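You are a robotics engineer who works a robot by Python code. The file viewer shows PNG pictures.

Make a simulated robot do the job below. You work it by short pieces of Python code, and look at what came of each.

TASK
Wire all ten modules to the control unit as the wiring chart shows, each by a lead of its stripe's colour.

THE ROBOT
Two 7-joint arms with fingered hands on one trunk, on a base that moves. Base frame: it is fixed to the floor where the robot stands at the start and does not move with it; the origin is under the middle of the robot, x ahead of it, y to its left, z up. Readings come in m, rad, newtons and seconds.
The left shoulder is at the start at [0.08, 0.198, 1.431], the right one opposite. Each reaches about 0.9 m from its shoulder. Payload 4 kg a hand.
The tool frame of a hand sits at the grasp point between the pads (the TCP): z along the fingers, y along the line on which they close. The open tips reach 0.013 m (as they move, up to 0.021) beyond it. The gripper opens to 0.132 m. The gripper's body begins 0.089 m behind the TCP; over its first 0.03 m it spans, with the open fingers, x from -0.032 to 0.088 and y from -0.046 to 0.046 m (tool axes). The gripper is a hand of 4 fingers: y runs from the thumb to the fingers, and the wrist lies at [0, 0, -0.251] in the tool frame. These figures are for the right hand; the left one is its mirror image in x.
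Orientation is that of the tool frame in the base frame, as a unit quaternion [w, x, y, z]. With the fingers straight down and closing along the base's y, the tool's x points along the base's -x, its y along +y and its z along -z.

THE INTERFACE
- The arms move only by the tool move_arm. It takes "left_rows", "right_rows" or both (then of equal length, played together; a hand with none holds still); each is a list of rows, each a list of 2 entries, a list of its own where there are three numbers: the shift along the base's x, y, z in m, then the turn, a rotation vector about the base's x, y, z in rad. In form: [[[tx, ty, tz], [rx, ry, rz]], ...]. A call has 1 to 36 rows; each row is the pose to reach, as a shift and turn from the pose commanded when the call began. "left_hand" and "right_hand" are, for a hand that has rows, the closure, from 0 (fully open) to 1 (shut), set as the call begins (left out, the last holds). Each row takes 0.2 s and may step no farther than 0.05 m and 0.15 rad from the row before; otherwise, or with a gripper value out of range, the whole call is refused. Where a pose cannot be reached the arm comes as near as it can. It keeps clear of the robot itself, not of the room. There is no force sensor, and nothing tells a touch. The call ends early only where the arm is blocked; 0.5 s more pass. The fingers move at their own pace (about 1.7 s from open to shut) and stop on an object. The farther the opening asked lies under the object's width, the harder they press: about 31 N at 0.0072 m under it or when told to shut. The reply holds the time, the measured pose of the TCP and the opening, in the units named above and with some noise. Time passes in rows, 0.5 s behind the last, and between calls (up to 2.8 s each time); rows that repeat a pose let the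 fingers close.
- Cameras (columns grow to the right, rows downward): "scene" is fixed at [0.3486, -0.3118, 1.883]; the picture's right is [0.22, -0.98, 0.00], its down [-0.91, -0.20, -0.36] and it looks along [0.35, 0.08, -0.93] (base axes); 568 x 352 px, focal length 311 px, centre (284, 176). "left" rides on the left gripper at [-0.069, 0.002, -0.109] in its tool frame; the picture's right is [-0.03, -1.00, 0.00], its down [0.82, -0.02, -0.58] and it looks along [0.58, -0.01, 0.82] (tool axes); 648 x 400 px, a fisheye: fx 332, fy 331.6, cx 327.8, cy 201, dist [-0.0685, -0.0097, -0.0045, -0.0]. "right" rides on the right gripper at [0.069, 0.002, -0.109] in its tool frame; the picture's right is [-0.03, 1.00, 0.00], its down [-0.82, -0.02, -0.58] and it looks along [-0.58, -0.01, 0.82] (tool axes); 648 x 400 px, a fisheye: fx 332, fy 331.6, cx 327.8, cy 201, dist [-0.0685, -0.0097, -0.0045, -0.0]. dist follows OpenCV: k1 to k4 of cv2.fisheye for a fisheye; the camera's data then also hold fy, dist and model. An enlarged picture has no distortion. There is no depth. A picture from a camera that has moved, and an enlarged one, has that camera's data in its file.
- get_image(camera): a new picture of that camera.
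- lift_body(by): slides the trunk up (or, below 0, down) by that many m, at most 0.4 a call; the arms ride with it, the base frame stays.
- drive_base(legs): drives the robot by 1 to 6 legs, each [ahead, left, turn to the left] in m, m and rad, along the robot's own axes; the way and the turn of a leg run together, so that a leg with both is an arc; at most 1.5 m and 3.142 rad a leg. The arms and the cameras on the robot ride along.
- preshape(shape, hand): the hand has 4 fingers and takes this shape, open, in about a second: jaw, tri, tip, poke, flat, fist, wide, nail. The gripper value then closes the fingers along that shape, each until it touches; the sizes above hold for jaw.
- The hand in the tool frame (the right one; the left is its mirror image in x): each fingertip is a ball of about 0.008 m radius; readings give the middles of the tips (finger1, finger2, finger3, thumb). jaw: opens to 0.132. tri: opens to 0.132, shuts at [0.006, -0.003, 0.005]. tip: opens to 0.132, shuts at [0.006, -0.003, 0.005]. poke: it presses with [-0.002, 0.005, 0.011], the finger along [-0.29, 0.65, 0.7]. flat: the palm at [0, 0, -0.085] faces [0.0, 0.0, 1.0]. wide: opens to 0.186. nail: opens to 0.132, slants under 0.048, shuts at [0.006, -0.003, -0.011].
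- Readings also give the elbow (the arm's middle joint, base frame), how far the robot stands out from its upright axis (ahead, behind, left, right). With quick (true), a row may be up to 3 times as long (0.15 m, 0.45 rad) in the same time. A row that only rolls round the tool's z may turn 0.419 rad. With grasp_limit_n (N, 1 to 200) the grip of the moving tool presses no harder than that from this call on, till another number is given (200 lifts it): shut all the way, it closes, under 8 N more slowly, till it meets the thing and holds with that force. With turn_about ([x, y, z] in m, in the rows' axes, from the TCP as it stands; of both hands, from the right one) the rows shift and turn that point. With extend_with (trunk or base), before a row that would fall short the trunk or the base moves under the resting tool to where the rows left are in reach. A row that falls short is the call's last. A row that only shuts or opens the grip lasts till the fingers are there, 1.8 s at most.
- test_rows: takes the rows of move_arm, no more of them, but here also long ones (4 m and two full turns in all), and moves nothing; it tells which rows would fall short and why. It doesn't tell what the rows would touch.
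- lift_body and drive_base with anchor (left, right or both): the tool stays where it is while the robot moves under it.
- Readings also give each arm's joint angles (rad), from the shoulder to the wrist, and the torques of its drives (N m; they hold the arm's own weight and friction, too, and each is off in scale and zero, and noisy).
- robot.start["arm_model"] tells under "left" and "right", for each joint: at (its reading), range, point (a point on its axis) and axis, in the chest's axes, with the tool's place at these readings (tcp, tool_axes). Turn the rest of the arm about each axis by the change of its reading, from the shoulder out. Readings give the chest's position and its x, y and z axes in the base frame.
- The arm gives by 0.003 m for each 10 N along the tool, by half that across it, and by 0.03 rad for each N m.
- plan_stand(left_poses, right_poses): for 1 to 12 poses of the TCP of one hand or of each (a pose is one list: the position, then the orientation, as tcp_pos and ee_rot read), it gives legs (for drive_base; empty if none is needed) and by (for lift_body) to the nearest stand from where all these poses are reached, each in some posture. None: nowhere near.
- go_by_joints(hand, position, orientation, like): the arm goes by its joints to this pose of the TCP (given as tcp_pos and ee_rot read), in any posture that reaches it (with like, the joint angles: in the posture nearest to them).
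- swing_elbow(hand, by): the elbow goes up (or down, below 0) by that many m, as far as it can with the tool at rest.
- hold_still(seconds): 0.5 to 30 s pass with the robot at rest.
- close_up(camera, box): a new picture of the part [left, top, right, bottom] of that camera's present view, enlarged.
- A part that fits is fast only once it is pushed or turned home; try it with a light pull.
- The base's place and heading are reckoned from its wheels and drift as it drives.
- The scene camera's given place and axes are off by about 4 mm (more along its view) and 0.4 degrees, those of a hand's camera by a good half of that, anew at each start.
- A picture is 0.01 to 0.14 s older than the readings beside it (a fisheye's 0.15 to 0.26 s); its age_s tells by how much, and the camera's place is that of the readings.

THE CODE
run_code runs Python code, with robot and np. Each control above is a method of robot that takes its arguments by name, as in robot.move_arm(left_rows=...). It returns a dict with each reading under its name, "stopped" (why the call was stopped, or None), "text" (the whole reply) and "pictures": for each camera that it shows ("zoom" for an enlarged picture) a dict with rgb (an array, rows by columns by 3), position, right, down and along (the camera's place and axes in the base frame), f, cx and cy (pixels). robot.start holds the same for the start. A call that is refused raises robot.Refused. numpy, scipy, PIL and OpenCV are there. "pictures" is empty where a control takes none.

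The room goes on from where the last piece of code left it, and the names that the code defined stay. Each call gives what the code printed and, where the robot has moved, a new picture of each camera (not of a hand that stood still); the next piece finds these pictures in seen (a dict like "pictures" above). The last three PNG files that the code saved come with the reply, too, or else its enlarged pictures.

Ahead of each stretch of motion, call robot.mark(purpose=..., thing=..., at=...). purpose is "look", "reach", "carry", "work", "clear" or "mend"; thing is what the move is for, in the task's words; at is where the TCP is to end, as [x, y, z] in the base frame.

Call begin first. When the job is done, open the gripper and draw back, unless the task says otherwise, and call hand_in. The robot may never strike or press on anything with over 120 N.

Request:
begin()

```text
The code runs in /workdir/runs/start0.
time: 0.0
left_tcp_pos: [0.4583, -0.0203, 0.9876]
left_ee_rot: [0.0, 0.0, 1.0, 0.0]
left_width: 0.132
left_shape: jaw
left_fingertips: [[-0.0181, 0.0747, 0.0048], [0.0187, 0.0743, 0.0048], [0.0181, -0.0744, 0.0051], [-0.0178, -0.0748, 0.0052]]
left_joint angles: [-0.52, 0.073, 0.564, 1.347, 2.059, 2.621, -2.133]
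left_joint torques: [-0.06, 11.79, 11.97, 4.66, -0.19, 0.04, 0.09]
left_elbow: [0.2042, 0.1271, 1.1505]
right_tcp_pos: [0.2653, -0.3753, 0.9867]
right_ee_rot: [0.0, 0.0, 1.0, 0.0]
right_width: 0.132
right_shape: jaw
right_fingertips: [[0.0171, 0.0739, 0.0053], [-0.0182, 0.0738, 0.0049], [-0.0178, -0.0749, 0.0056], [0.0184, -0.0746, 0.0043]]
right_joint angles: [0.763, -0.688, 0.894, 1.796, 2.019, 2.67, -0.316]
right_joint torques: [0.95, 2.67, 8.88, 7.04, 0.02, 0.05, 0.0]
right_elbow: [0.0537, -0.1728, 1.142]
trunk travel left (down, up): [-0.84, 0.0]
robot x, y, heading: [-0.0027, -0.002, -0.0]
stands out: [0.554, 0.275, 0.289, 0.458]
chest position: [0.0015, -0.001, 1.4303]
chest axes: [[1.0, 0.0, -0.0013], [0.0, 1.0, 0.0008], [0.0013, -0.0008, 1.0]]
at 0 s; pictures: scene, right, left
```

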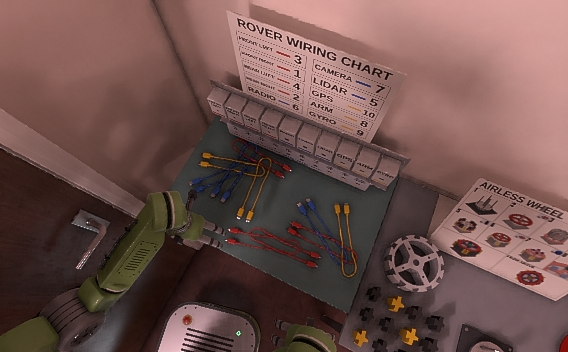

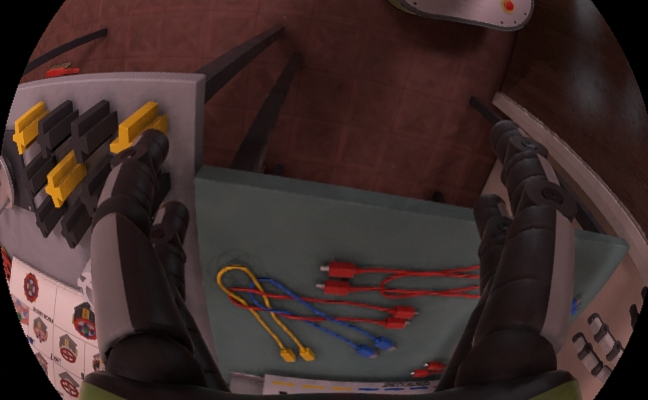

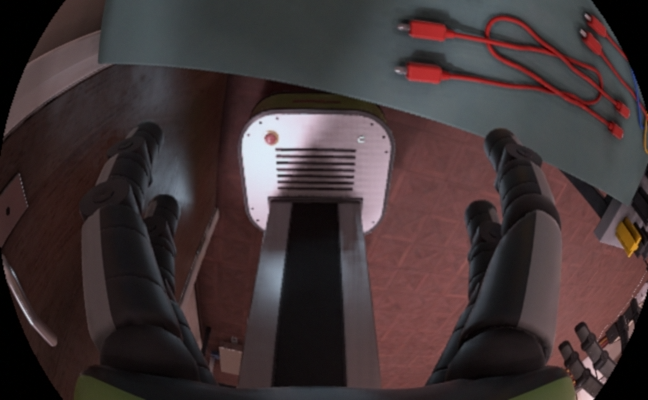

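```python
from PIL import Image
import json
print({k:(v if k not in('pictures','text') else None) for k,v in robot.start.items()})
for c,p in robot.start['pictures'].items():
    print(c,{k:v for k,v in p.items() if k!='rgb'})
def sv(p,name,s=1):
    im=Image.fromarray(p['rgb'])
    if s!=1: im=im.resize((int(im.width*s),int(im.height*s)),Image.LANCZOS)
    im.save(name)
r=robot.close_up(camera='scene',box=[215,5,415,135]); z1=r['pictures']['zoom']; print({k:v for k,v in z1.items() if k!='rgb'}, z1['rgb'].shape)
r=robot.close_up(camera='scene',box=[195,70,415,205]); z2=r['pictures']['zoom']
r=robot.close_up(camera='scene',box=[165,130,385,310]); z3=r['pictures']['zoom']
```

```text
{'stopped': None, 'text': None, 'time': 0.0, 'left_tcp_pos': [0.4583, -0.0203, 0.9876], 'left_ee_rot': [0.0, 0.0, 1.0, 0.0], 'left_width': 0.132, 'left_shape': 'jaw', 'left_fingertips': [[-0.0181, 0.0747, 0.0048], [0.0187, 0.0743, 0.0048], [0.0181, -0.0744, 0.0051], [-0.0178, -0.0748, 0.0052]], 'left_joint angles': [-0.52, 0.073, 0.564, 1.347, 2.059, 2.621, -2.133], 'left_joint torques': [-0.06, 11.79, 11.97, 4.66, -0.19, 0.04, 0.09], 'left_elbow': [0.2042, 0.1271, 1.1505], 'right_tcp_pos': [0.2653, -0.3753, 0.9867], 'right_ee_rot': [0.0, 0.0, 1.0, 0.0], 'right_width': 0.132, 'right_shape': 'jaw', 'right_fingertips': [[0.0171, 0.0739, 0.0053], [-0.0182, 0.0738, 0.0049], [-0.0178, -0.0749, 0.0056], [0.0184, -0.0746, 0.0043]], 'right_joint angles': [0.763, -0.688, 0.894, 1.796, 2.019, 2.67, -0.316], 'right_joint torques': [0.95, 2.67, 8.88, 7.04, 0.02, 0.05, 0.0], 'right_elbow': [0.0537, -0.1728, 1.142], 'trunk travel left (down, up)': [-0.84, 0.0], 'robot x, y, heading': [-0.0027, -0.002, -0.0], 'stands out': [0.554, 0.275, 0.289, 0.458], 'chest position': [0.0015, -0.001, 1.4303], 'chest axes':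 [[1.0, 0.0, -0.0013], [0.0, 1.0, 0.0008], [0.0013, -0.0008, 1.0]], 'pictures': None, 'arm_model': {'left': {'at': [-0.52046, 0.07295, 0.56287, 1.34757, 2.05966, 2.62166, -2.13192], 'range': [[-1.8675, 1.8675], [-1.15192, 2.16421], [-0.45379, 1.65806], [0.03491, 2.56563], [-2.86234, 2.86234], [-2.86234, 2.86234], [-3.00197, 3.00197]], 'point': [[0.078, 0.1987, 0.1001], [0.0781, 0.1987, 0.0001], [0.0889, 0.1924, -0.1674], [0.2008, 0.1283, -0.2809], [0.2909, 0.0767, -0.2746], [0.4557, -0.0178, -0.191], [0.4558, -0.0179, -0.261]], 'axis': [[-0.0013, 0.0008, 1.0], [-0.4973, -0.8676, 0.0], [-0.4973, -0.8676, 0.0], [-0.4973, -0.8676, 0.0], [-0.7942, 0.4552, -0.4026], [-0.462, 0.7336, 0.4984], [-0.0019, 0.0012, 1.0]], 'slides': [False, False, False, False, False, False, False], 'tcp': [0.4561, -0.0181, -0.4424], 'tool_axes': [[-1.0, -0.0002, -0.0019], [-0.0002, 1.0, -0.0012], [0.0019, -0.0012, -1.0]]}, 'right': {'at': [0.76341, -0.68818, 0.89378, 1.79664, 2.01882, 2.67, -0.31538], 'range': [[-1.8675, 1.8675], [-1.15192, 2.16421], [-0.45379, 1.65806], [0.03491, 2.56563], [-2.86234, 2.86234], [-2.86234, 2.86234], [-3.00197, 3.00197]], 'point': [[0.078, -0.1963, 0.1004], [0.0781, -0.1964, 0.0004], [0.0012, -0.1228, -0.1295], [0.0517, -0.171, -0.2864], [0.1266, -0.2427, -0.2782], [0.2627, -0.3729, -0.1911], [0.2628, -0.373, -0.2611]], 'axis': [[0.0013, -0.0008, -1.0], [-0.6913, -0.7225, -0.0003], [-0.6913, -0.7225, -0.0003], [-0.6913, -0.7225, -0.0003], [0.6558, -0.6276, 0.4196], [0.8241, -0.269, -0.4984], [0.0018, -0.0009, -1.0]], 'slides': [False, False, False, False, False, False, False], 'tcp': [0.2631, -0.3731, -0.4425], 'tool_axes': [[-1.0, 0.0001, -0.0018], [0.0001, 1.0, -0.0009], [0.0018, -0.0009, -1.0]]}}}
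scene {'position': array([ 0.3486, -0.3118,  1.883 ]), 'right': array([ 0.2185, -0.9758,  0.    ]), 'down': array([-0.9092, -0.2035, -0.3632]), 'along': array([ 0.3544,  0.0793, -0.9317]), 'f': 311.4, 'cx': 284.0, 'cy': 176.0, 'age_s': 0.083}
right {'position': array([ 0.1964, -0.3738,  1.0957]), 'right': array([ 2.570e-02,  9.997e-01, -1.000e-04]), 'down': array([ 0.8171, -0.021 ,  0.5762]), 'along': array([ 0.576 , -0.0149, -0.8173]), 'f': 332.0, 'cx': 327.8, 'cy': 201.0, 'fy': 331.6, 'dist': array([-0.0685, -0.0097, -0.0045, -0.    ]), 'model': 'fisheye', 'age_s': 0.203}
left {'position': array([ 0.5277, -0.0176,  1.0963]), 'right': array([ 0.0254, -0.9997, -0.0012]), 'down': array([-0.8155, -0.0214,  0.5784]), 'along': array([-0.5782, -0.0137, -0.8158]), 'f': 332.0, 'cx': 327.8, 'cy': 201.0, 'fy': 331.6, 'dist': array([-0.0685, -0.0097, -0.0045, -0.    ]), 'model': 'fisheye', 'age_s': 0.236}
{'position': array([ 0.3486, -0.3118,  1.883 ]), 'right': array([ 0.2185, -0.9758,  0.    ]), 'down': array([-0.9092, -0.2035, -0.3632]), 'along': array([ 0.3544,  0.0793, -0.9317]), 'f': 843.0, 'cx': 200.1, 'cy': 463.0, 'age_s': 0.083} (352, 568, 3)
at 0 s; pictures: 002_zoom.png, 003_zoom.png, 004_zoom.png
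```

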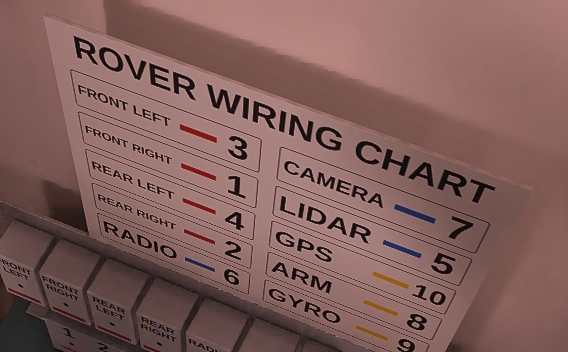

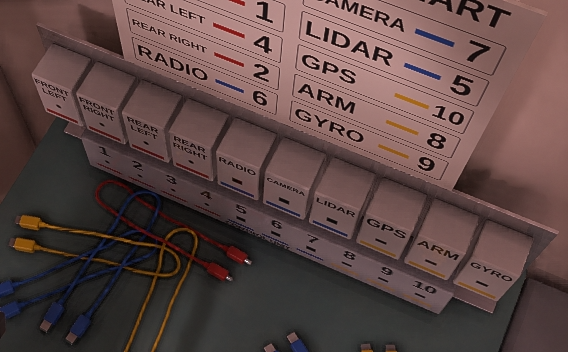

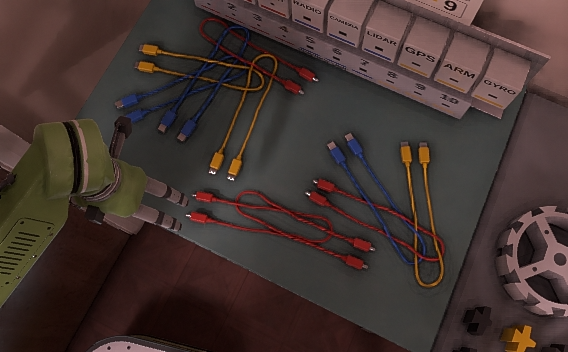

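```python
def zoom(cam,box,name=None,s=2):
    r=robot.close_up(camera=cam,box=box); z=r['pictures']['zoom']
    if name: sv(z,name,s)
    return z
Z={}
Z['r1']=zoom('scene',[200,80,295,139],'a.png')
Z['r2']=zoom('scene',[255,105,350,164],'b.png')
Z['r3']=zoom('scene',[315,138,410,197],'c.png')
```

```text
at 0 s; pictures: a.png, b.png, c.png
```

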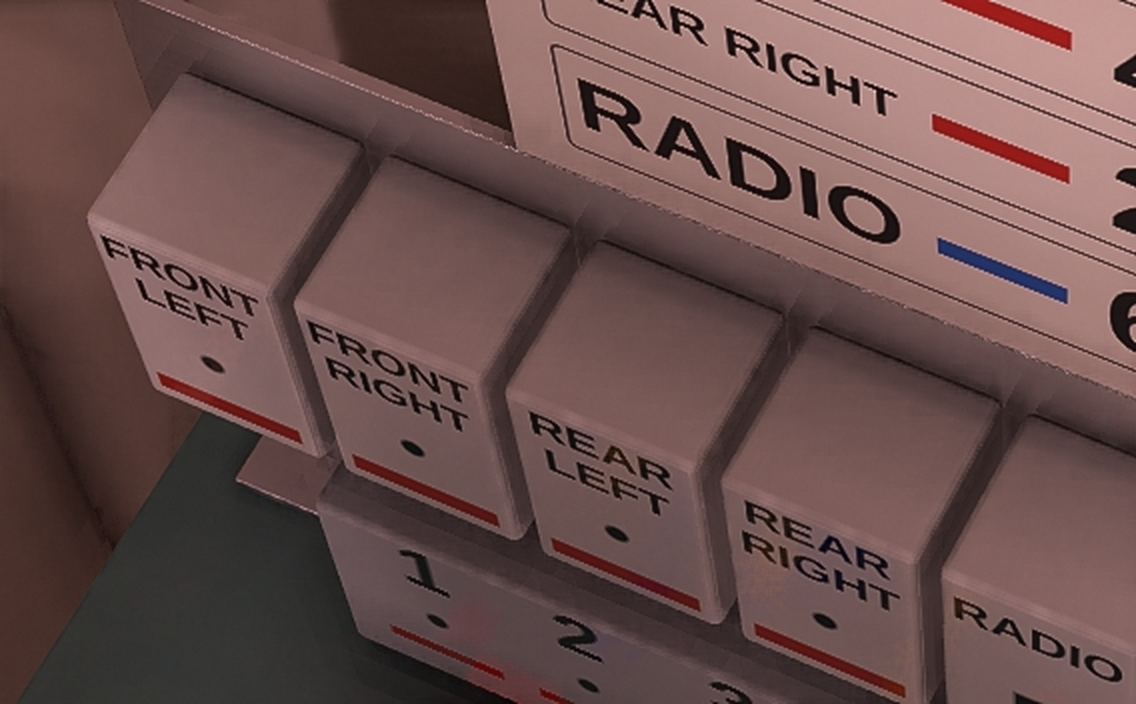

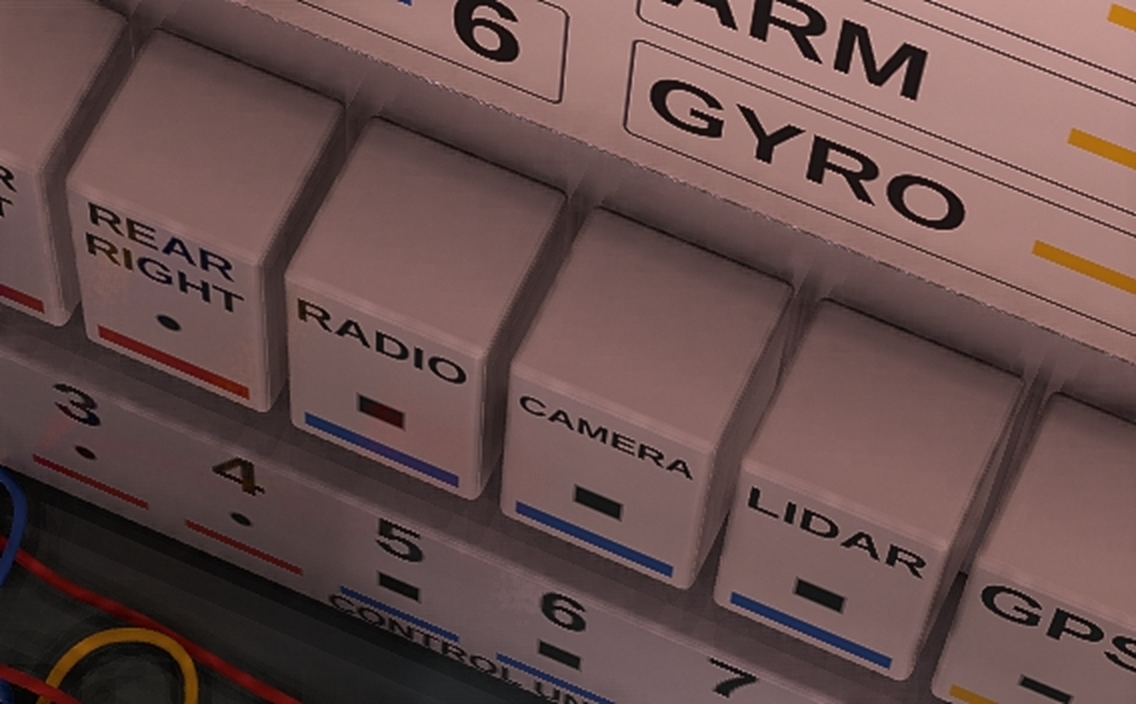

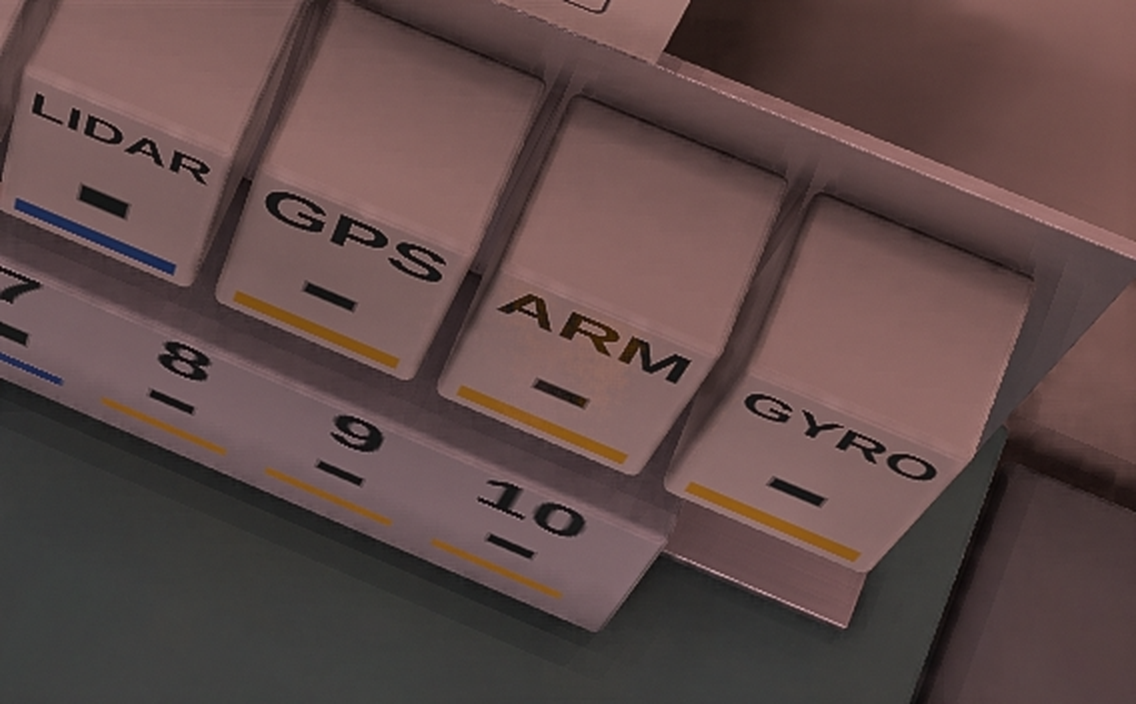

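```python
Z['p1']=zoom('scene',[185,138,300,209],'a.png')
Z['p2']=zoom('scene',[220,200,335,271],'b.png')
Z['p3']=zoom('scene',[275,192,415,279],'c.png')
```

```text
at 0 s; pictures: a.png, b.png, c.png
```

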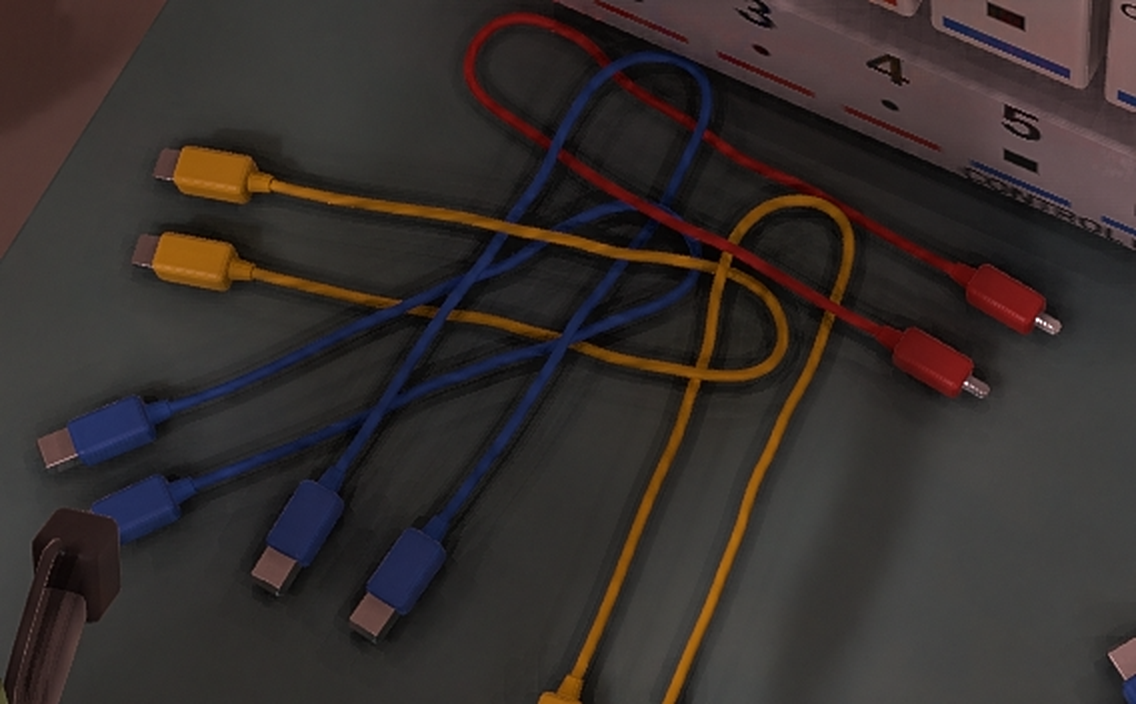

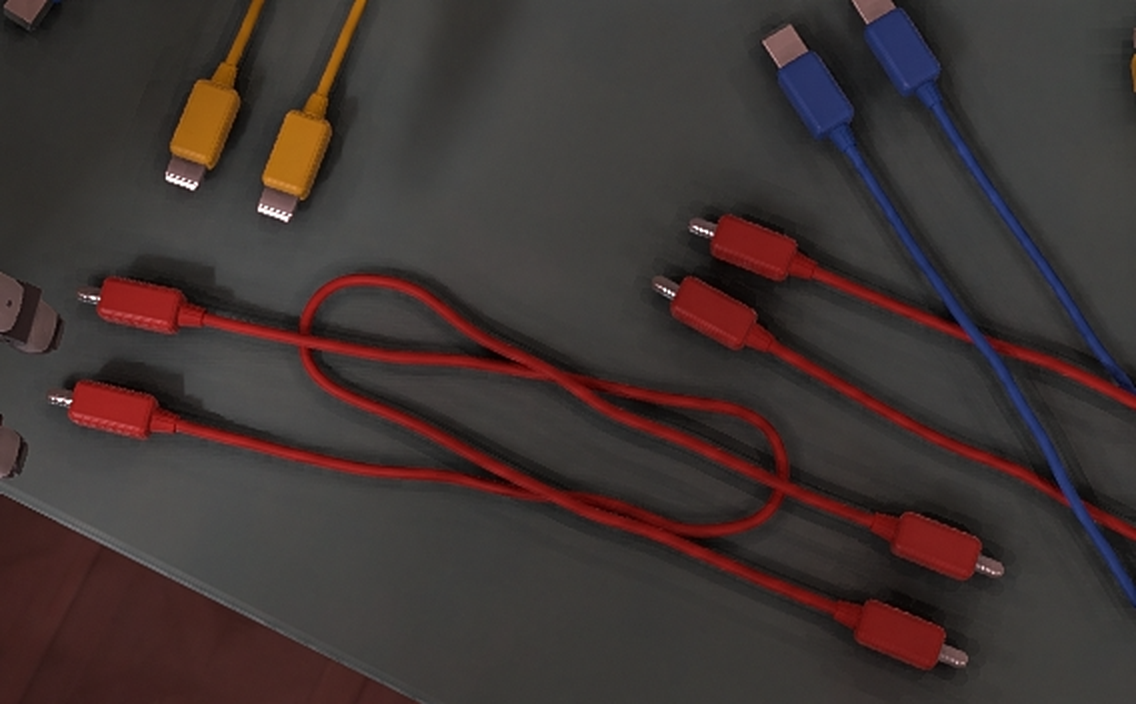

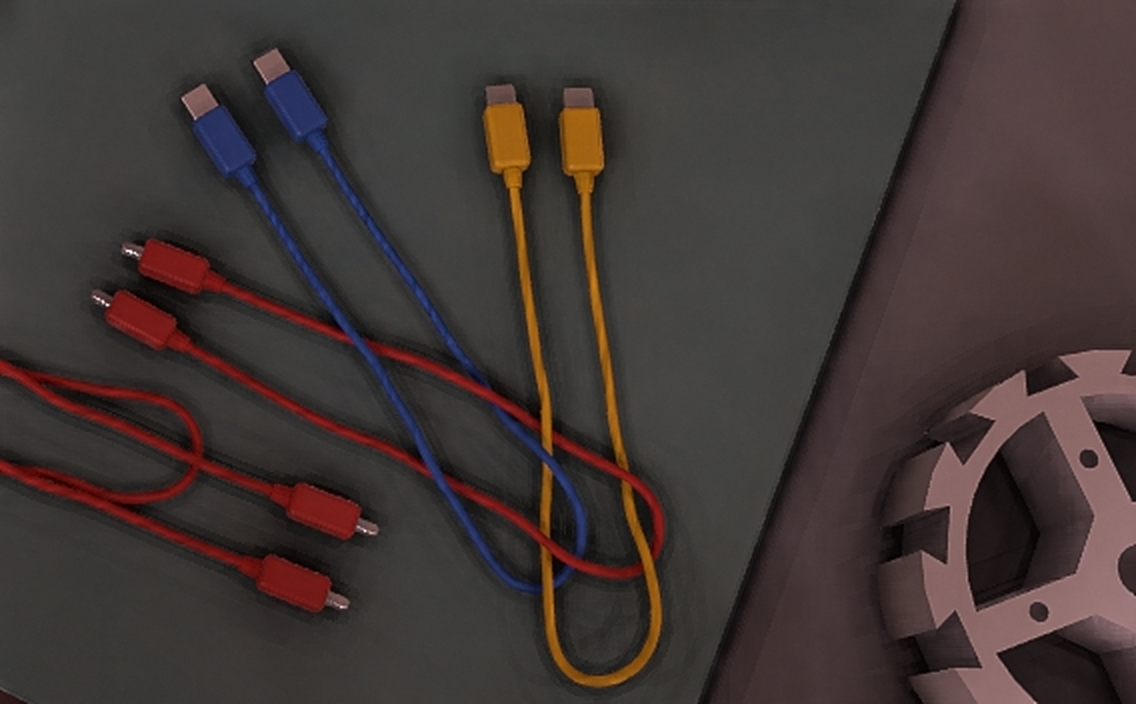

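```python
Z['l1']=zoom('left',[380,0,520,90],'a.png')
Z['rr1']=zoom('right',[200,240,460,400],'b.png')
Z['l2']=zoom('left',[480,0,648,150],'c.png')
for k in ['l1','rr1','l2']: print({a:b for a,b in Z[k].items() if a!='rgb'}, Z[k]['rgb'].shape)
```

```text
{'position': array([ 0.5277, -0.0176,  1.0963]), 'right': array([ 0.0254, -0.9997, -0.0012]), 'down': array([-0.8155, -0.0214,  0.5784]), 'along': array([-0.5782, -0.0137, -0.8158]), 'f': 932.7, 'cx': -155.6, 'cy': 909.7, 'age_s': 0.236} (648, 648, 3)
{'position': array([ 0.1964, -0.3738,  1.0957]), 'right': array([ 2.570e-02,  9.997e-01, -1.000e-04]), 'down': array([ 0.8171, -0.021 ,  0.5762]), 'along': array([ 0.576 , -0.0149, -0.8173]), 'f': 639.0, 'cx': 317.3, 'cy': 37.0, 'age_s': 0.203} (648, 648, 3)
{'position': array([ 0.5277, -0.0176,  1.0963]), 'right': array([ 0.0254, -0.9997, -0.0012]), 'down': array([-0.8155, -0.0214,  0.5784]), 'along': array([-0.5782, -0.0137, -0.8158]), 'f': 328.3, 'cx': -56.2, 'cy': 703.9, 'age_s': 0.236} (648, 648, 3)
at 0 s; pictures: a.png, b.png, c.png
```

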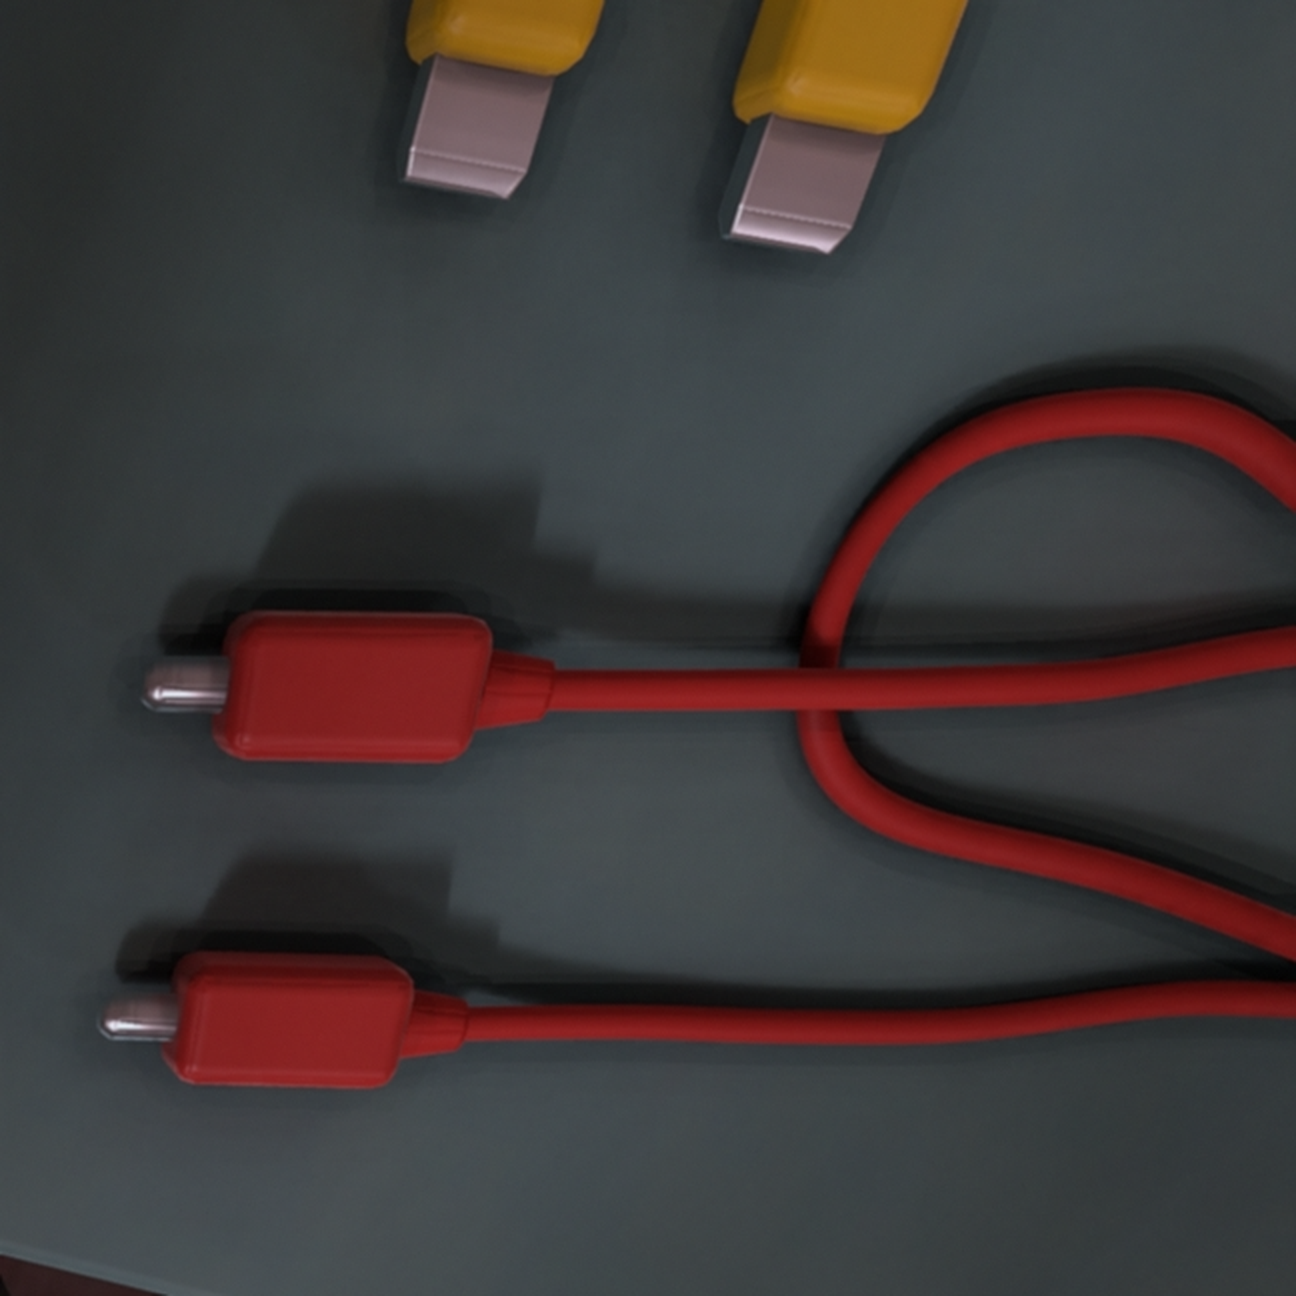

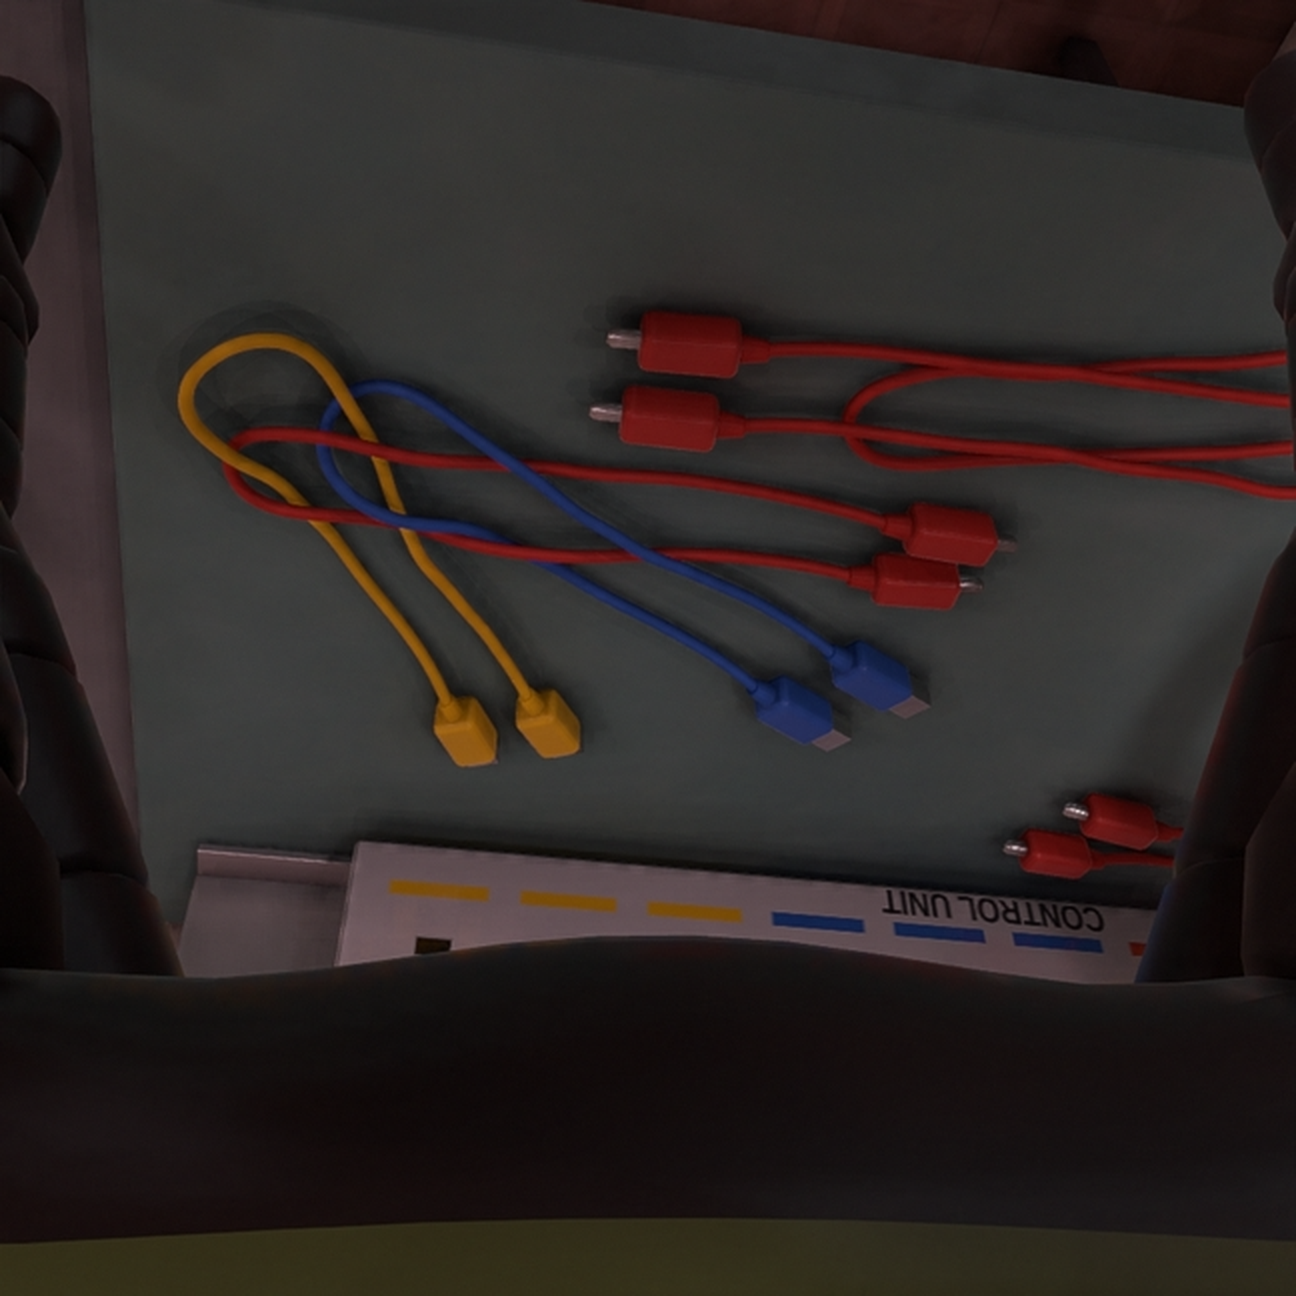

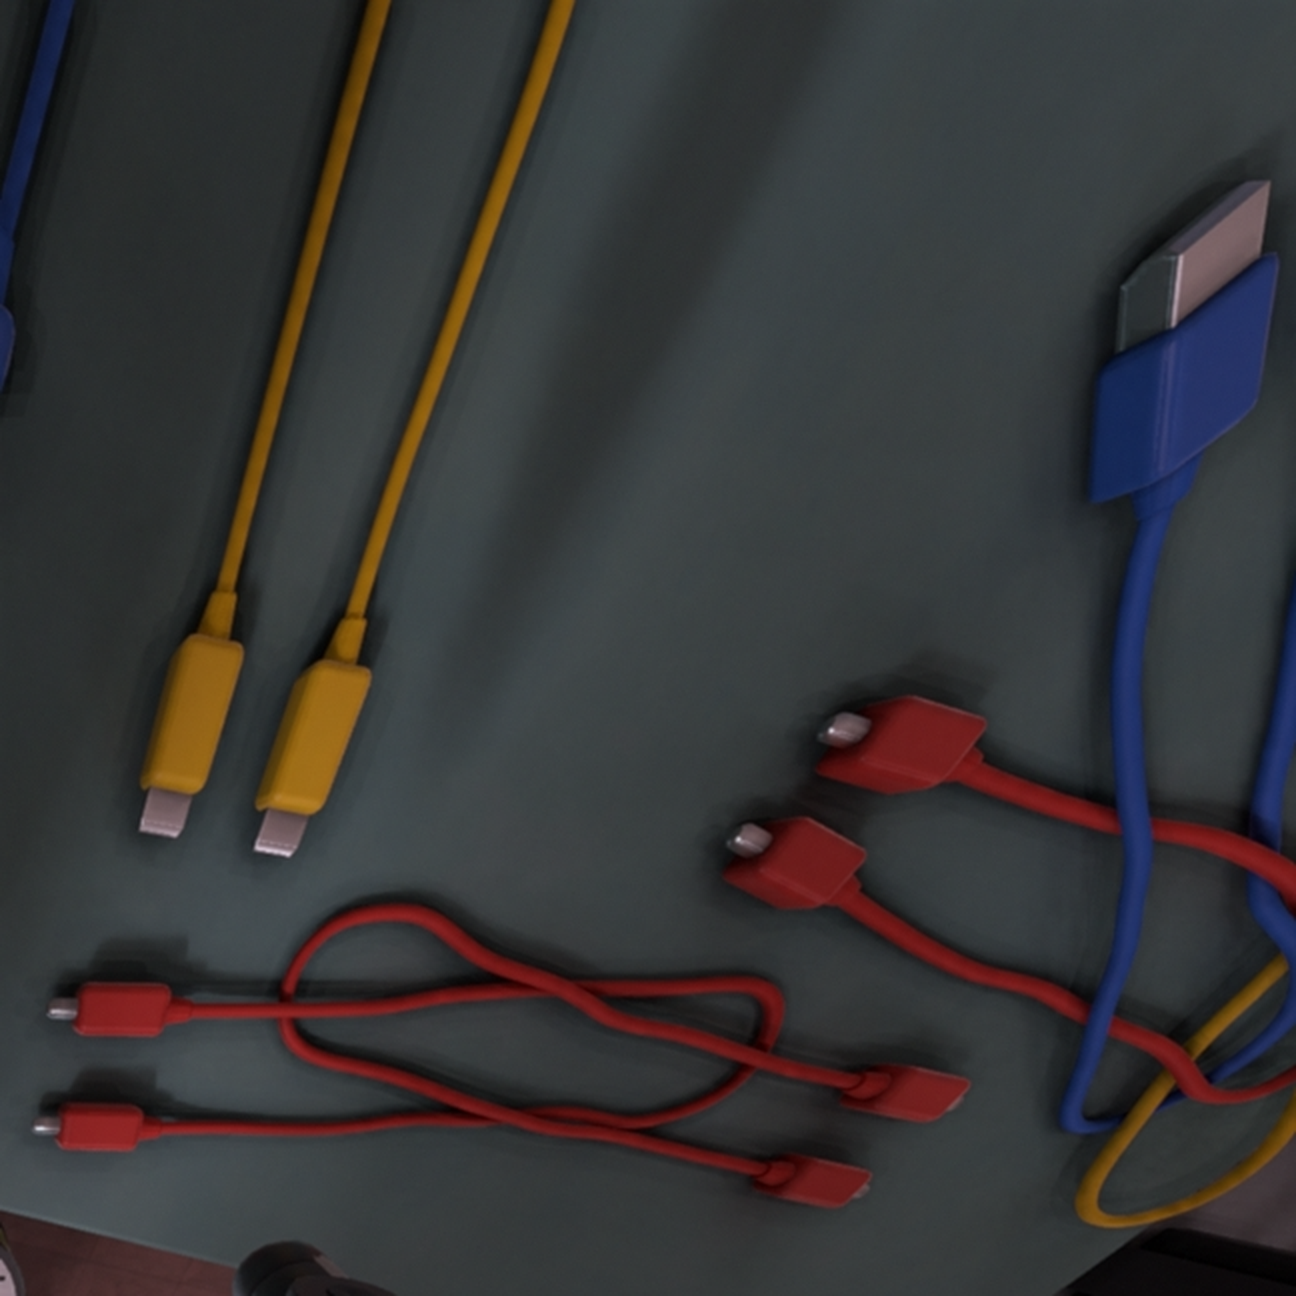

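```python
import cv2
from scipy.spatial.transform import Rotation as Rot
from scipy.optimize import least_squares
np.set_printoptions(precision=4,suppress=True,linewidth=160)
def camR(p):
    M=np.array([p['right'],p['down'],p['along']],float).T
    U,_,Vt=np.linalg.svd(M); return U@Vt
def ray(p,u,v,s=1):
    u=u/s;v=v/s
    if p.get('model')=='fisheye':
        x=(u-p['cx'])/p['f'];y=(v-p['cy'])/p['fy'];td=np.hypot(x,y);t=td;k=p['dist']
        for i in range(20):
            t=td/(1+k[0]*t**2+k[1]*t**4+k[2]*t**6+k[3]*t**8)
        d=np.array([np.sin(t)*x/max(td,1e-9),np.sin(t)*y/max(td,1e-9),np.cos(t)])
    else:
        d=np.array([(u-p['cx'])/p['f'],(v-p['cy'])/p['f'],1.]);d/=np.linalg.norm(d)
    return np.array(p['position'],float),camR(p)@d
def proj(p,X,s=1):
    X=np.atleast_2d(X);c=(X-p['position'])@camR(p)
    if p.get('model')=='fisheye':
        r=np.hypot(c[:,0],c[:,1]);t=np.arctan2(r,c[:,2]);k=p['dist']
        td=t*(1+k[0]*t**2+k[1]*t**4+k[2]*t**6+k[3]*t**8)
        o=np.c_[p['cx']+p['f']*td*c[:,0]/np.maximum(r,1e-9),p['cy']+p['fy']*td*c[:,1]/np.maximum(r,1e-9)]
    else:
        o=np.c_[p['cx']+p['f']*c[:,0]/c[:,2],p['cy']+p['f']*c[:,1]/c[:,2]]
    return o*s
def tri(rays):
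    A=np.zeros((3,3));b=np.zeros(3)
    for o,d in rays:
        P=np.eye(3)-np.outer(d,d);A+=P;b+=P@o
    X=np.linalg.solve(A,b)
    return X,[float(np.round(np.linalg.norm(np.cross(X-o,d)),4)) for o,d in rays]
def onz(p,u,v,z,s=1):
    o,d=ray(p,u,v,s);return o+d*(z-o[2])/d[2]
print(tri([ray(Z['l1'],143,686,2),ray(Z['p2'],78,294,2)]))
print(tri([ray(Z['l1'],99,1020,2),ray(Z['p2'],48,398,2)]))
print(tri([ray(Z['rr1'],590,412,2),ray(Z['p2'],1003,570,2),ray(Z['l2'],962,1103,2)]))
print(tri([ray(Z['rr1'],607,339,2),ray(Z['p2'],968,660,2),ray(Z['l2'],868,1190,2)]))
print(tri([ray(Z['rr1'],982,584,2),ray(Z['p2'],689,226,2),ray(Z['l2'],822,735,2)]))
print(tri([ray(Z['rr1'],1017,546,2),ray(Z['p2'],653,283,2),ray(Z['l2'],730,843,2)]))
# socket 10 and the stripe ends
print('s10',tri([ray(Z['rr1'],434,946,2),ray(Z['r3'],510,546,2)]))
print('st10',tri([ray(Z['rr1'],390,887,2),ray(Z['r3'],561,596,2)]),tri([ray(Z['rr1'],489,894,2),ray(Z['r3'],433,543,2)]))
print('st8',tri([ray(Z['rr1'],741,916,2),ray(Z['r3'],103,401,2)]))
print('corner',tri([ray(Z['rr1'],357,843,2),ray(Z['r3'],597,632,2)]))
print('st5',tri([ray(Z['rr1'],1102,946,2),ray(Z['r2'],341,589,2)]))
```

```text
(array([ 0.5135, -0.076 ,  0.826 ]), [0.004, 0.004])
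(array([ 0.476 , -0.0762,  0.8318]), [0.0047, 0.0047])
(array([ 0.4922, -0.399 ,  0.8455]), [0.0046, 0.0054, 0.002])
(array([ 0.4616, -0.3928,  0.8456]), [0.0046, 0.0055, 0.002])
(array([ 0.5813, -0.2732,  0.8451]), [0.0049, 0.0063, 0.0027])
(array([ 0.5589, -0.2651,  0.846 ]), [0.005, 0.0067, 0.0033])
s10 (array([ 0.7553, -0.4718,  0.8862]), [0.0058, 0.0058])
st10 (array([ 0.7513, -0.4914,  0.8668]), [0.0059, 0.0059]) (array([ 0.7591, -0.4528,  0.8666]), [0.0061, 0.0061])
st8 (array([ 0.7809, -0.3514,  0.8672]), [0.0061, 0.0061])
corner (array([ 0.7487, -0.5065,  0.8512]), [0.0054, 0.0054])
st5 (array([ 0.814 , -0.1989,  0.8674]), [0.0066, 0.0066])
at 0 s; pictures: none, as the robot has not moved
```

```python
import time, os
print(os.cpu_count())
print([m for m in dir(robot) if not m.startswith('_')])
Z['f1']=zoom('scene',[150,190,245,249+10],'a.png')
Z['f2']=zoom('scene',[130,280,400,352],'b.png')
Z['ov']=zoom('scene',[140,60,440,330],'c.png')
```

```text
2
['Refused', 'start']
at 0 s; pictures: a.png, b.png, c.png
```

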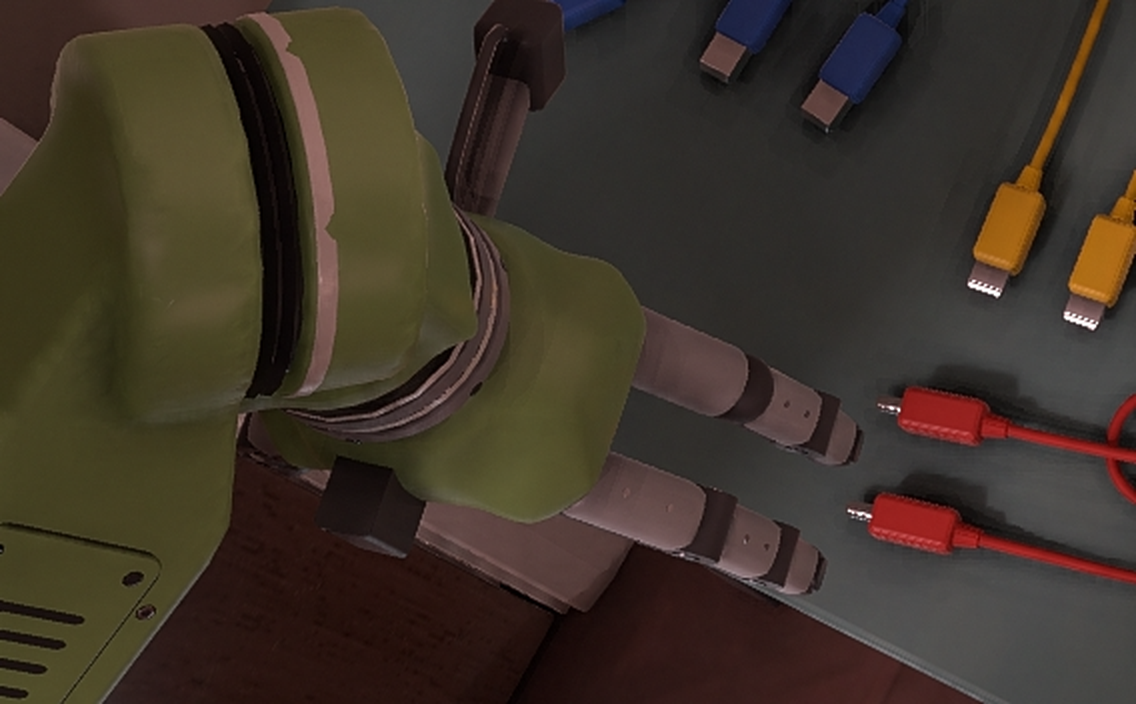

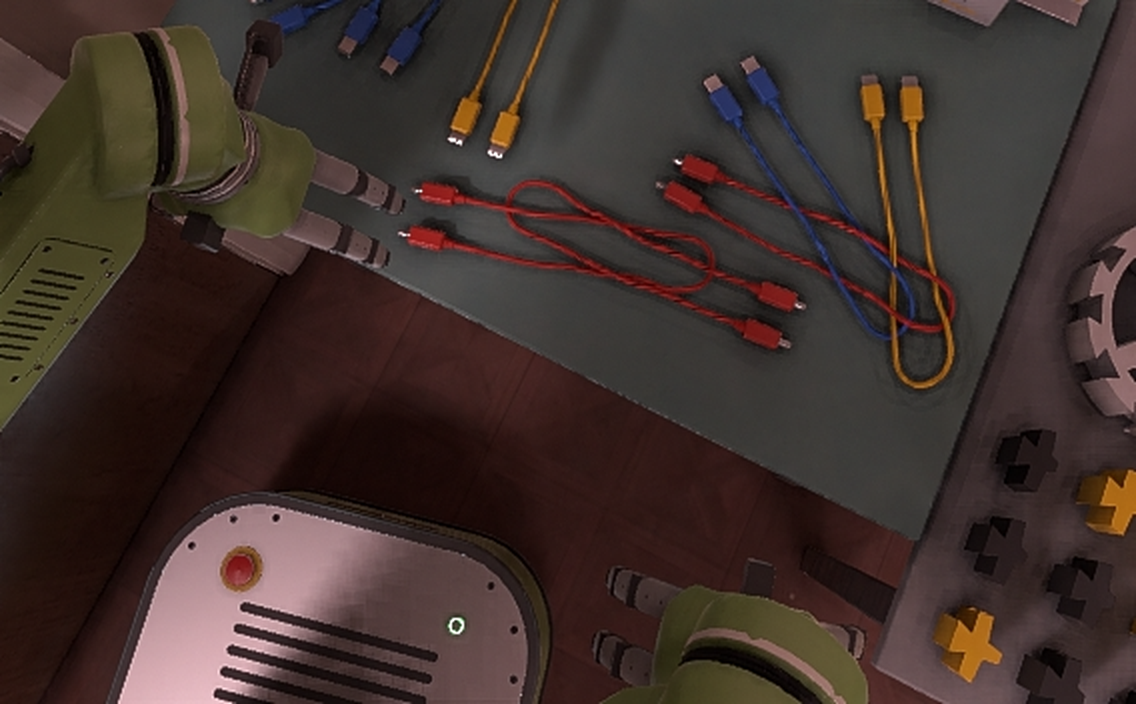

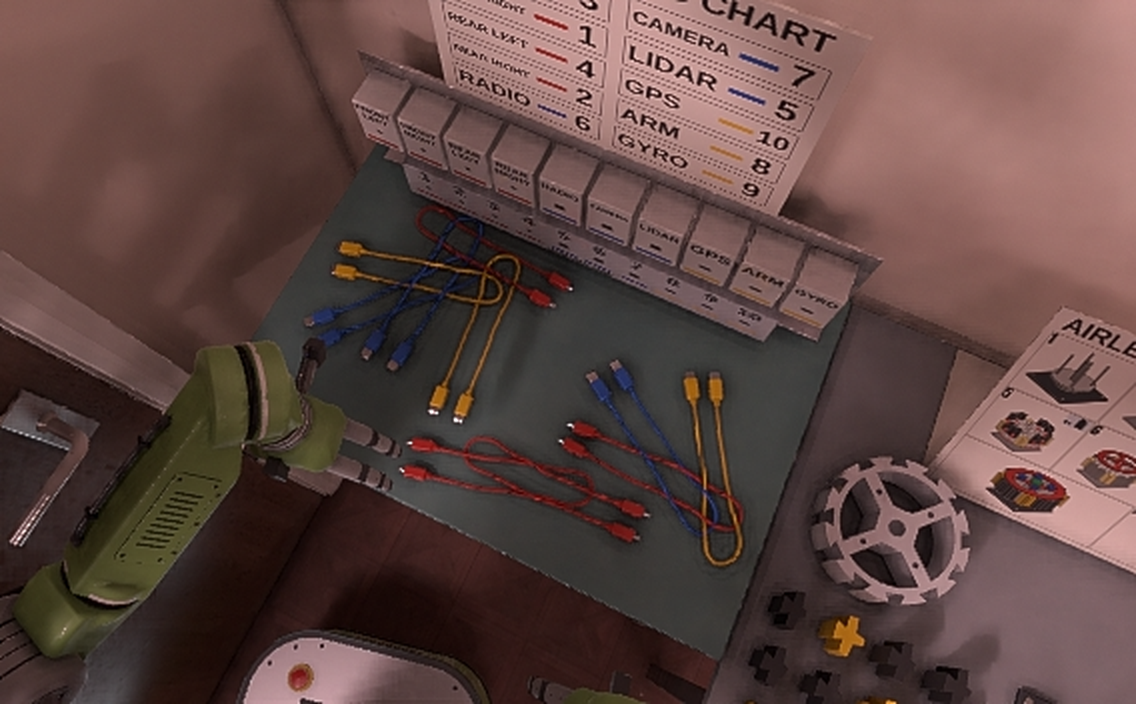

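```python
def q2R(q): return Rot.from_quat([q[1],q[2],q[3],q[0]]).as_matrix()
def R2q(R):
    q=Rot.from_matrix(R).as_quat(); return [float(q[3]),float(q[0]),float(q[1]),float(q[2])]
S=robot.start
for h,k in (('left','f1'),('right','f2')):
    T=np.array(S[h+'_tcp_pos'])+np.array(S[h+'_fingertips'])@q2R(S[h+'_ee_rot']).T
    print(h,proj(Z[k],T,2))
obs=[ # name -> list of (zoomkey,u,v)
 [('l1',143,686),('p2',78,294)],[('l1',99,1020),('p2',48,398)],
 [('rr1',590,412),('p2',1003,570)],[('rr1',607,339),('p2',968,660)],
 [('rr1',982,584),('p2',689,226),('l2',822,735)],[('rr1',1017,546),('p2',653,283),('l2',730,843)],
 [('rr1',434,946),('r3',510,546)],[('rr1',390,887),('r3',561,596)],[('rr1',489,894),('r3',433,543)],[('rr1',741,916),('r3',103,401)],[('rr1',1102,946),('r2',341,589)],
 [('l1',553,688),('p2',204,320)],[('l1',468,1022),('p2',175,424)],
 [('rr1',746,426),('p2',874,522),('l2',858,1082)],[('rr1',770,351),('p2',836,609),('l2',762,1170)],
 [('rr1',886,523),('p2',773,344),('l2',840,897)],[('rr1',850,574),('p2',813,270),('l2',975,770)],
 [('l2',227,593),('p2',228,68)],[('l2',357,617),('p2',319,97)],
 [('rr1',833,653),('p2',849,150),('l2',1158,512)],
 [('rr1',445,700),('p3',585,192)],[('rr1',527,694),('p3',514,187)],
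 [('l1',458,187),('p2',181,187)],[('l1',780,244),('p2',274,219)],
]
camof={'l1':'left','l2':'left','rr1':'right'}
def corr(p,x):
    q=dict(p);R=Rot.from_rotvec(x[3:6]).as_matrix()@camR(p)
    q['position']=np.array(p['position'])+x[:3];q['right'],q['down'],q['along']=R.T;return q
X0=np.array([tri([ray(Z[k],u,v,2) for k,u,v in o])[0] for o in obs])
def res(x):
    cs={'scene':x[:6],'left':x[6:12],'right':x[12:18]};X=x[18:].reshape(-1,3);r=[]
    for o,Xi in zip(obs,X):
        for k,u,v in o:
            p=corr(Z[k],cs[camof.get(k,'scene')]);oo,d=ray(p,u,v,2)
            r+=list(np.cross(Xi-oo,d)/0.0004)
    r+=list(x[:3]/[0.004,0.004,0.006])+list(x[3:6]/0.007)
    for c in (x[6:12],x[12:18]): r+=list(c[:3]/0.002)+list(c[3:]/0.004)
    zz=X[[0,1,2,3,4,5],2]; r+=list((zz-zz.mean())/0.0005)
    zz=X[[11,12,13,14,15,16],2]; r+=list((zz-zz.mean())/0.0005)
    zz=X[[7,8,9,10],2]; r+=list((zz-zz.mean())/0.0003)
    return np.array(r)
sol=least_squares(res,np.r_[np.zeros(18),X0.ravel()],loss='soft_l1')
print(sol.x[:18].reshape(3,6)); print(sol.x[18:].reshape(-1,3)); print(np.sqrt(np.mean(sol.fun**2)))
SC=sol.x[:6].copy()
for h,k in (('left','f1'),('right','f2')):
    T=np.array(S[h+'_tcp_pos'])+np.array(S[h+'_fingertips'])@q2R(S[h+'_ee_rot']).T
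    print(h,proj(corr(Z[k],SC),T,2))
```

```text
left [[304.4583 331.0651]
 [260.8109 456.3312]
 [764.8263 570.5805]
 [803.5632 445.8605]]
right [[595.7944 641.1434]
 [609.0844 579.4488]
 [844.2084 638.2645]
 [834.1176 703.7584]]
[[-0.0002  0.0006  0.0023  0.0084  0.0016  0.0042]
 [-0.0008 -0.0004  0.     -0.0044 -0.0015  0.0007]
 [ 0.0009  0.0002 -0.0003  0.0015  0.0007 -0.0034]]
[[ 0.5112 -0.0714  0.848 ]
 [ 0.4753 -0.0717  0.8481]
 [ 0.491  -0.3946  0.8482]
 [ 0.4605 -0.3885  0.8483]
 [ 0.5798 -0.2695  0.8481]
 [ 0.5578 -0.2615  0.8484]
 [ 0.7541 -0.467   0.8856]
 [ 0.75   -0.4866  0.8662]
 [ 0.758  -0.448   0.8661]
 [ 0.781  -0.3467  0.8662]
 [ 0.8155 -0.1936  0.8661]
 [ 0.5121 -0.1167  0.8496]
 [ 0.4764 -0.1167  0.8495]
 [ 0.4967 -0.3499  0.8498]
 [ 0.4667 -0.3434  0.8487]
 [ 0.5461 -0.3045  0.8484]
 [ 0.5735 -0.3138  0.8493]
 [ 0.5992 -0.1004  0.8491]
 [ 0.5961 -0.134   0.8491]
 [ 0.6181 -0.3169  0.8486]
 [ 0.6469 -0.4546  0.8474]
 [ 0.6422 -0.4248  0.8483]
 [ 0.5548 -0.0957  0.8477]
 [ 0.5512 -0.1299  0.8476]]
0.6530413828955811
left [[342.8338 331.0834]
 [299.5468 455.5506]
 [799.5729 570.6079]
 [838.1193 446.5051]]
right [[608.8471 640.7907]
 [622.1279 579.3399]
 [856.9158 639.3263]
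 [846.7824 704.686 ]]
at 0 s; pictures: none, as the robot has not moved
```

```python
from PIL import ImageDraw
TH=np.radians(-12.6)
EU=np.array([np.cos(TH),np.sin(TH),0]);EV=np.array([-np.sin(TH),np.cos(TH),0]);EZ=np.array([0,0,1.])
print([ (round(float(P@EU),4),round(float(P@EV),4)) for P in sol.x[18:].reshape(-1,3)[6:11]])
def szoom(box):
    return corr(zoom('scene',box),SC)
def mosaic(pics,P):
    sh=P.shape[:2];out=np.zeros(sh+(3,),np.float32);w=np.zeros(sh,np.float32)
    for p in pics:
        uv=proj(p,P.reshape(-1,3)).reshape(sh+(2,)).astype(np.float32)-0.5
        H,W=p['rgb'].shape[:2]
        m=np.clip(np.minimum(np.minimum(uv[...,0],W-1-uv[...,0]),np.minimum(uv[...,1],H-1-uv[...,1])),0,20)
        front=((P-p['position'])@np.array(p['along']))>0; m=m*front
        im=cv2.remap(p['rgb'],uv[...,0],uv[...,1],cv2.INTER_CUBIC).astype(np.float32)
        out+=im*m[...,None];w+=m
    return np.clip(out/np.maximum(w,1e-6)[...,None],0,255).astype(np.uint8)
def tiles():
    return [szoom([x,y,x+114,y+70]) for x in (160,240,320) for y in (80,135,190,245)]
def bright(im,g=0.7): return (255*(im/255.)**g).astype(np.uint8)
def topview(pics,u0,u1,v0,v1,z,res,name=None,grid=0.05):
    us=np.arange(u1,u0,-res)-res/2;vs=np.arange(v1,v0,-res)-res/2
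    P=us[:,None,None]*EU+vs[None,:,None]*EV+z*EZ
    im=Image.fromarray(bright(mosaic(pics,P)));d=ImageDraw.Draw(im)
    if grid:
        for u in np.arange(np.ceil(u0/grid)*grid,u1,grid):
            y=(u1-u)/res;d.line([(0,y),(8,y)],fill=(255,255,255));d.text((10,y-5),'%.2f'%u,fill=(255,255,255))
            for v in np.arange(np.ceil(v0/grid)*grid,v1,grid):
                x=(v1-v)/res;d.line([(x-2,y),(x+2,y)],fill=(0,255,0));d.line([(x,y-2),(x,y+2)],fill=(0,255,0))
        for v in np.arange(np.ceil(v0/grid)*grid,v1,grid):
            x=(v1-v)/res;d.text((x-12,im.height-12),'%.2f'%v,fill=(255,255,255))
    if name: im.save(name)
    return im
T0=tiles()
topview(T0,0.40,0.95,-0.45,0.35,0.848,0.0005,'a.png')
def frontview(pics,u,v0,v1,z0,z1,res,name=None):
    zs=np.arange(z1,z0,-res)-res/2;vs=np.arange(v1,v0,-res)-res/2
    P=u*EU+vs[None,:,None]*EV+zs[:,None,None]*EZ
    im=Image.fromarray(bright(mosaic(pics,P)))
    if name: im.save(name)
    return im
frontview(T0,0.838,-0.42,0.32,0.83,1.10,0.0005,'b.png')
```

```text
[(0.8378, -0.2913), (0.8381, -0.3112), (0.8375, -0.2719), (0.8378, -0.168), (0.8381, -0.0111)]
at 0 s; pictures: a.png, b.png
```

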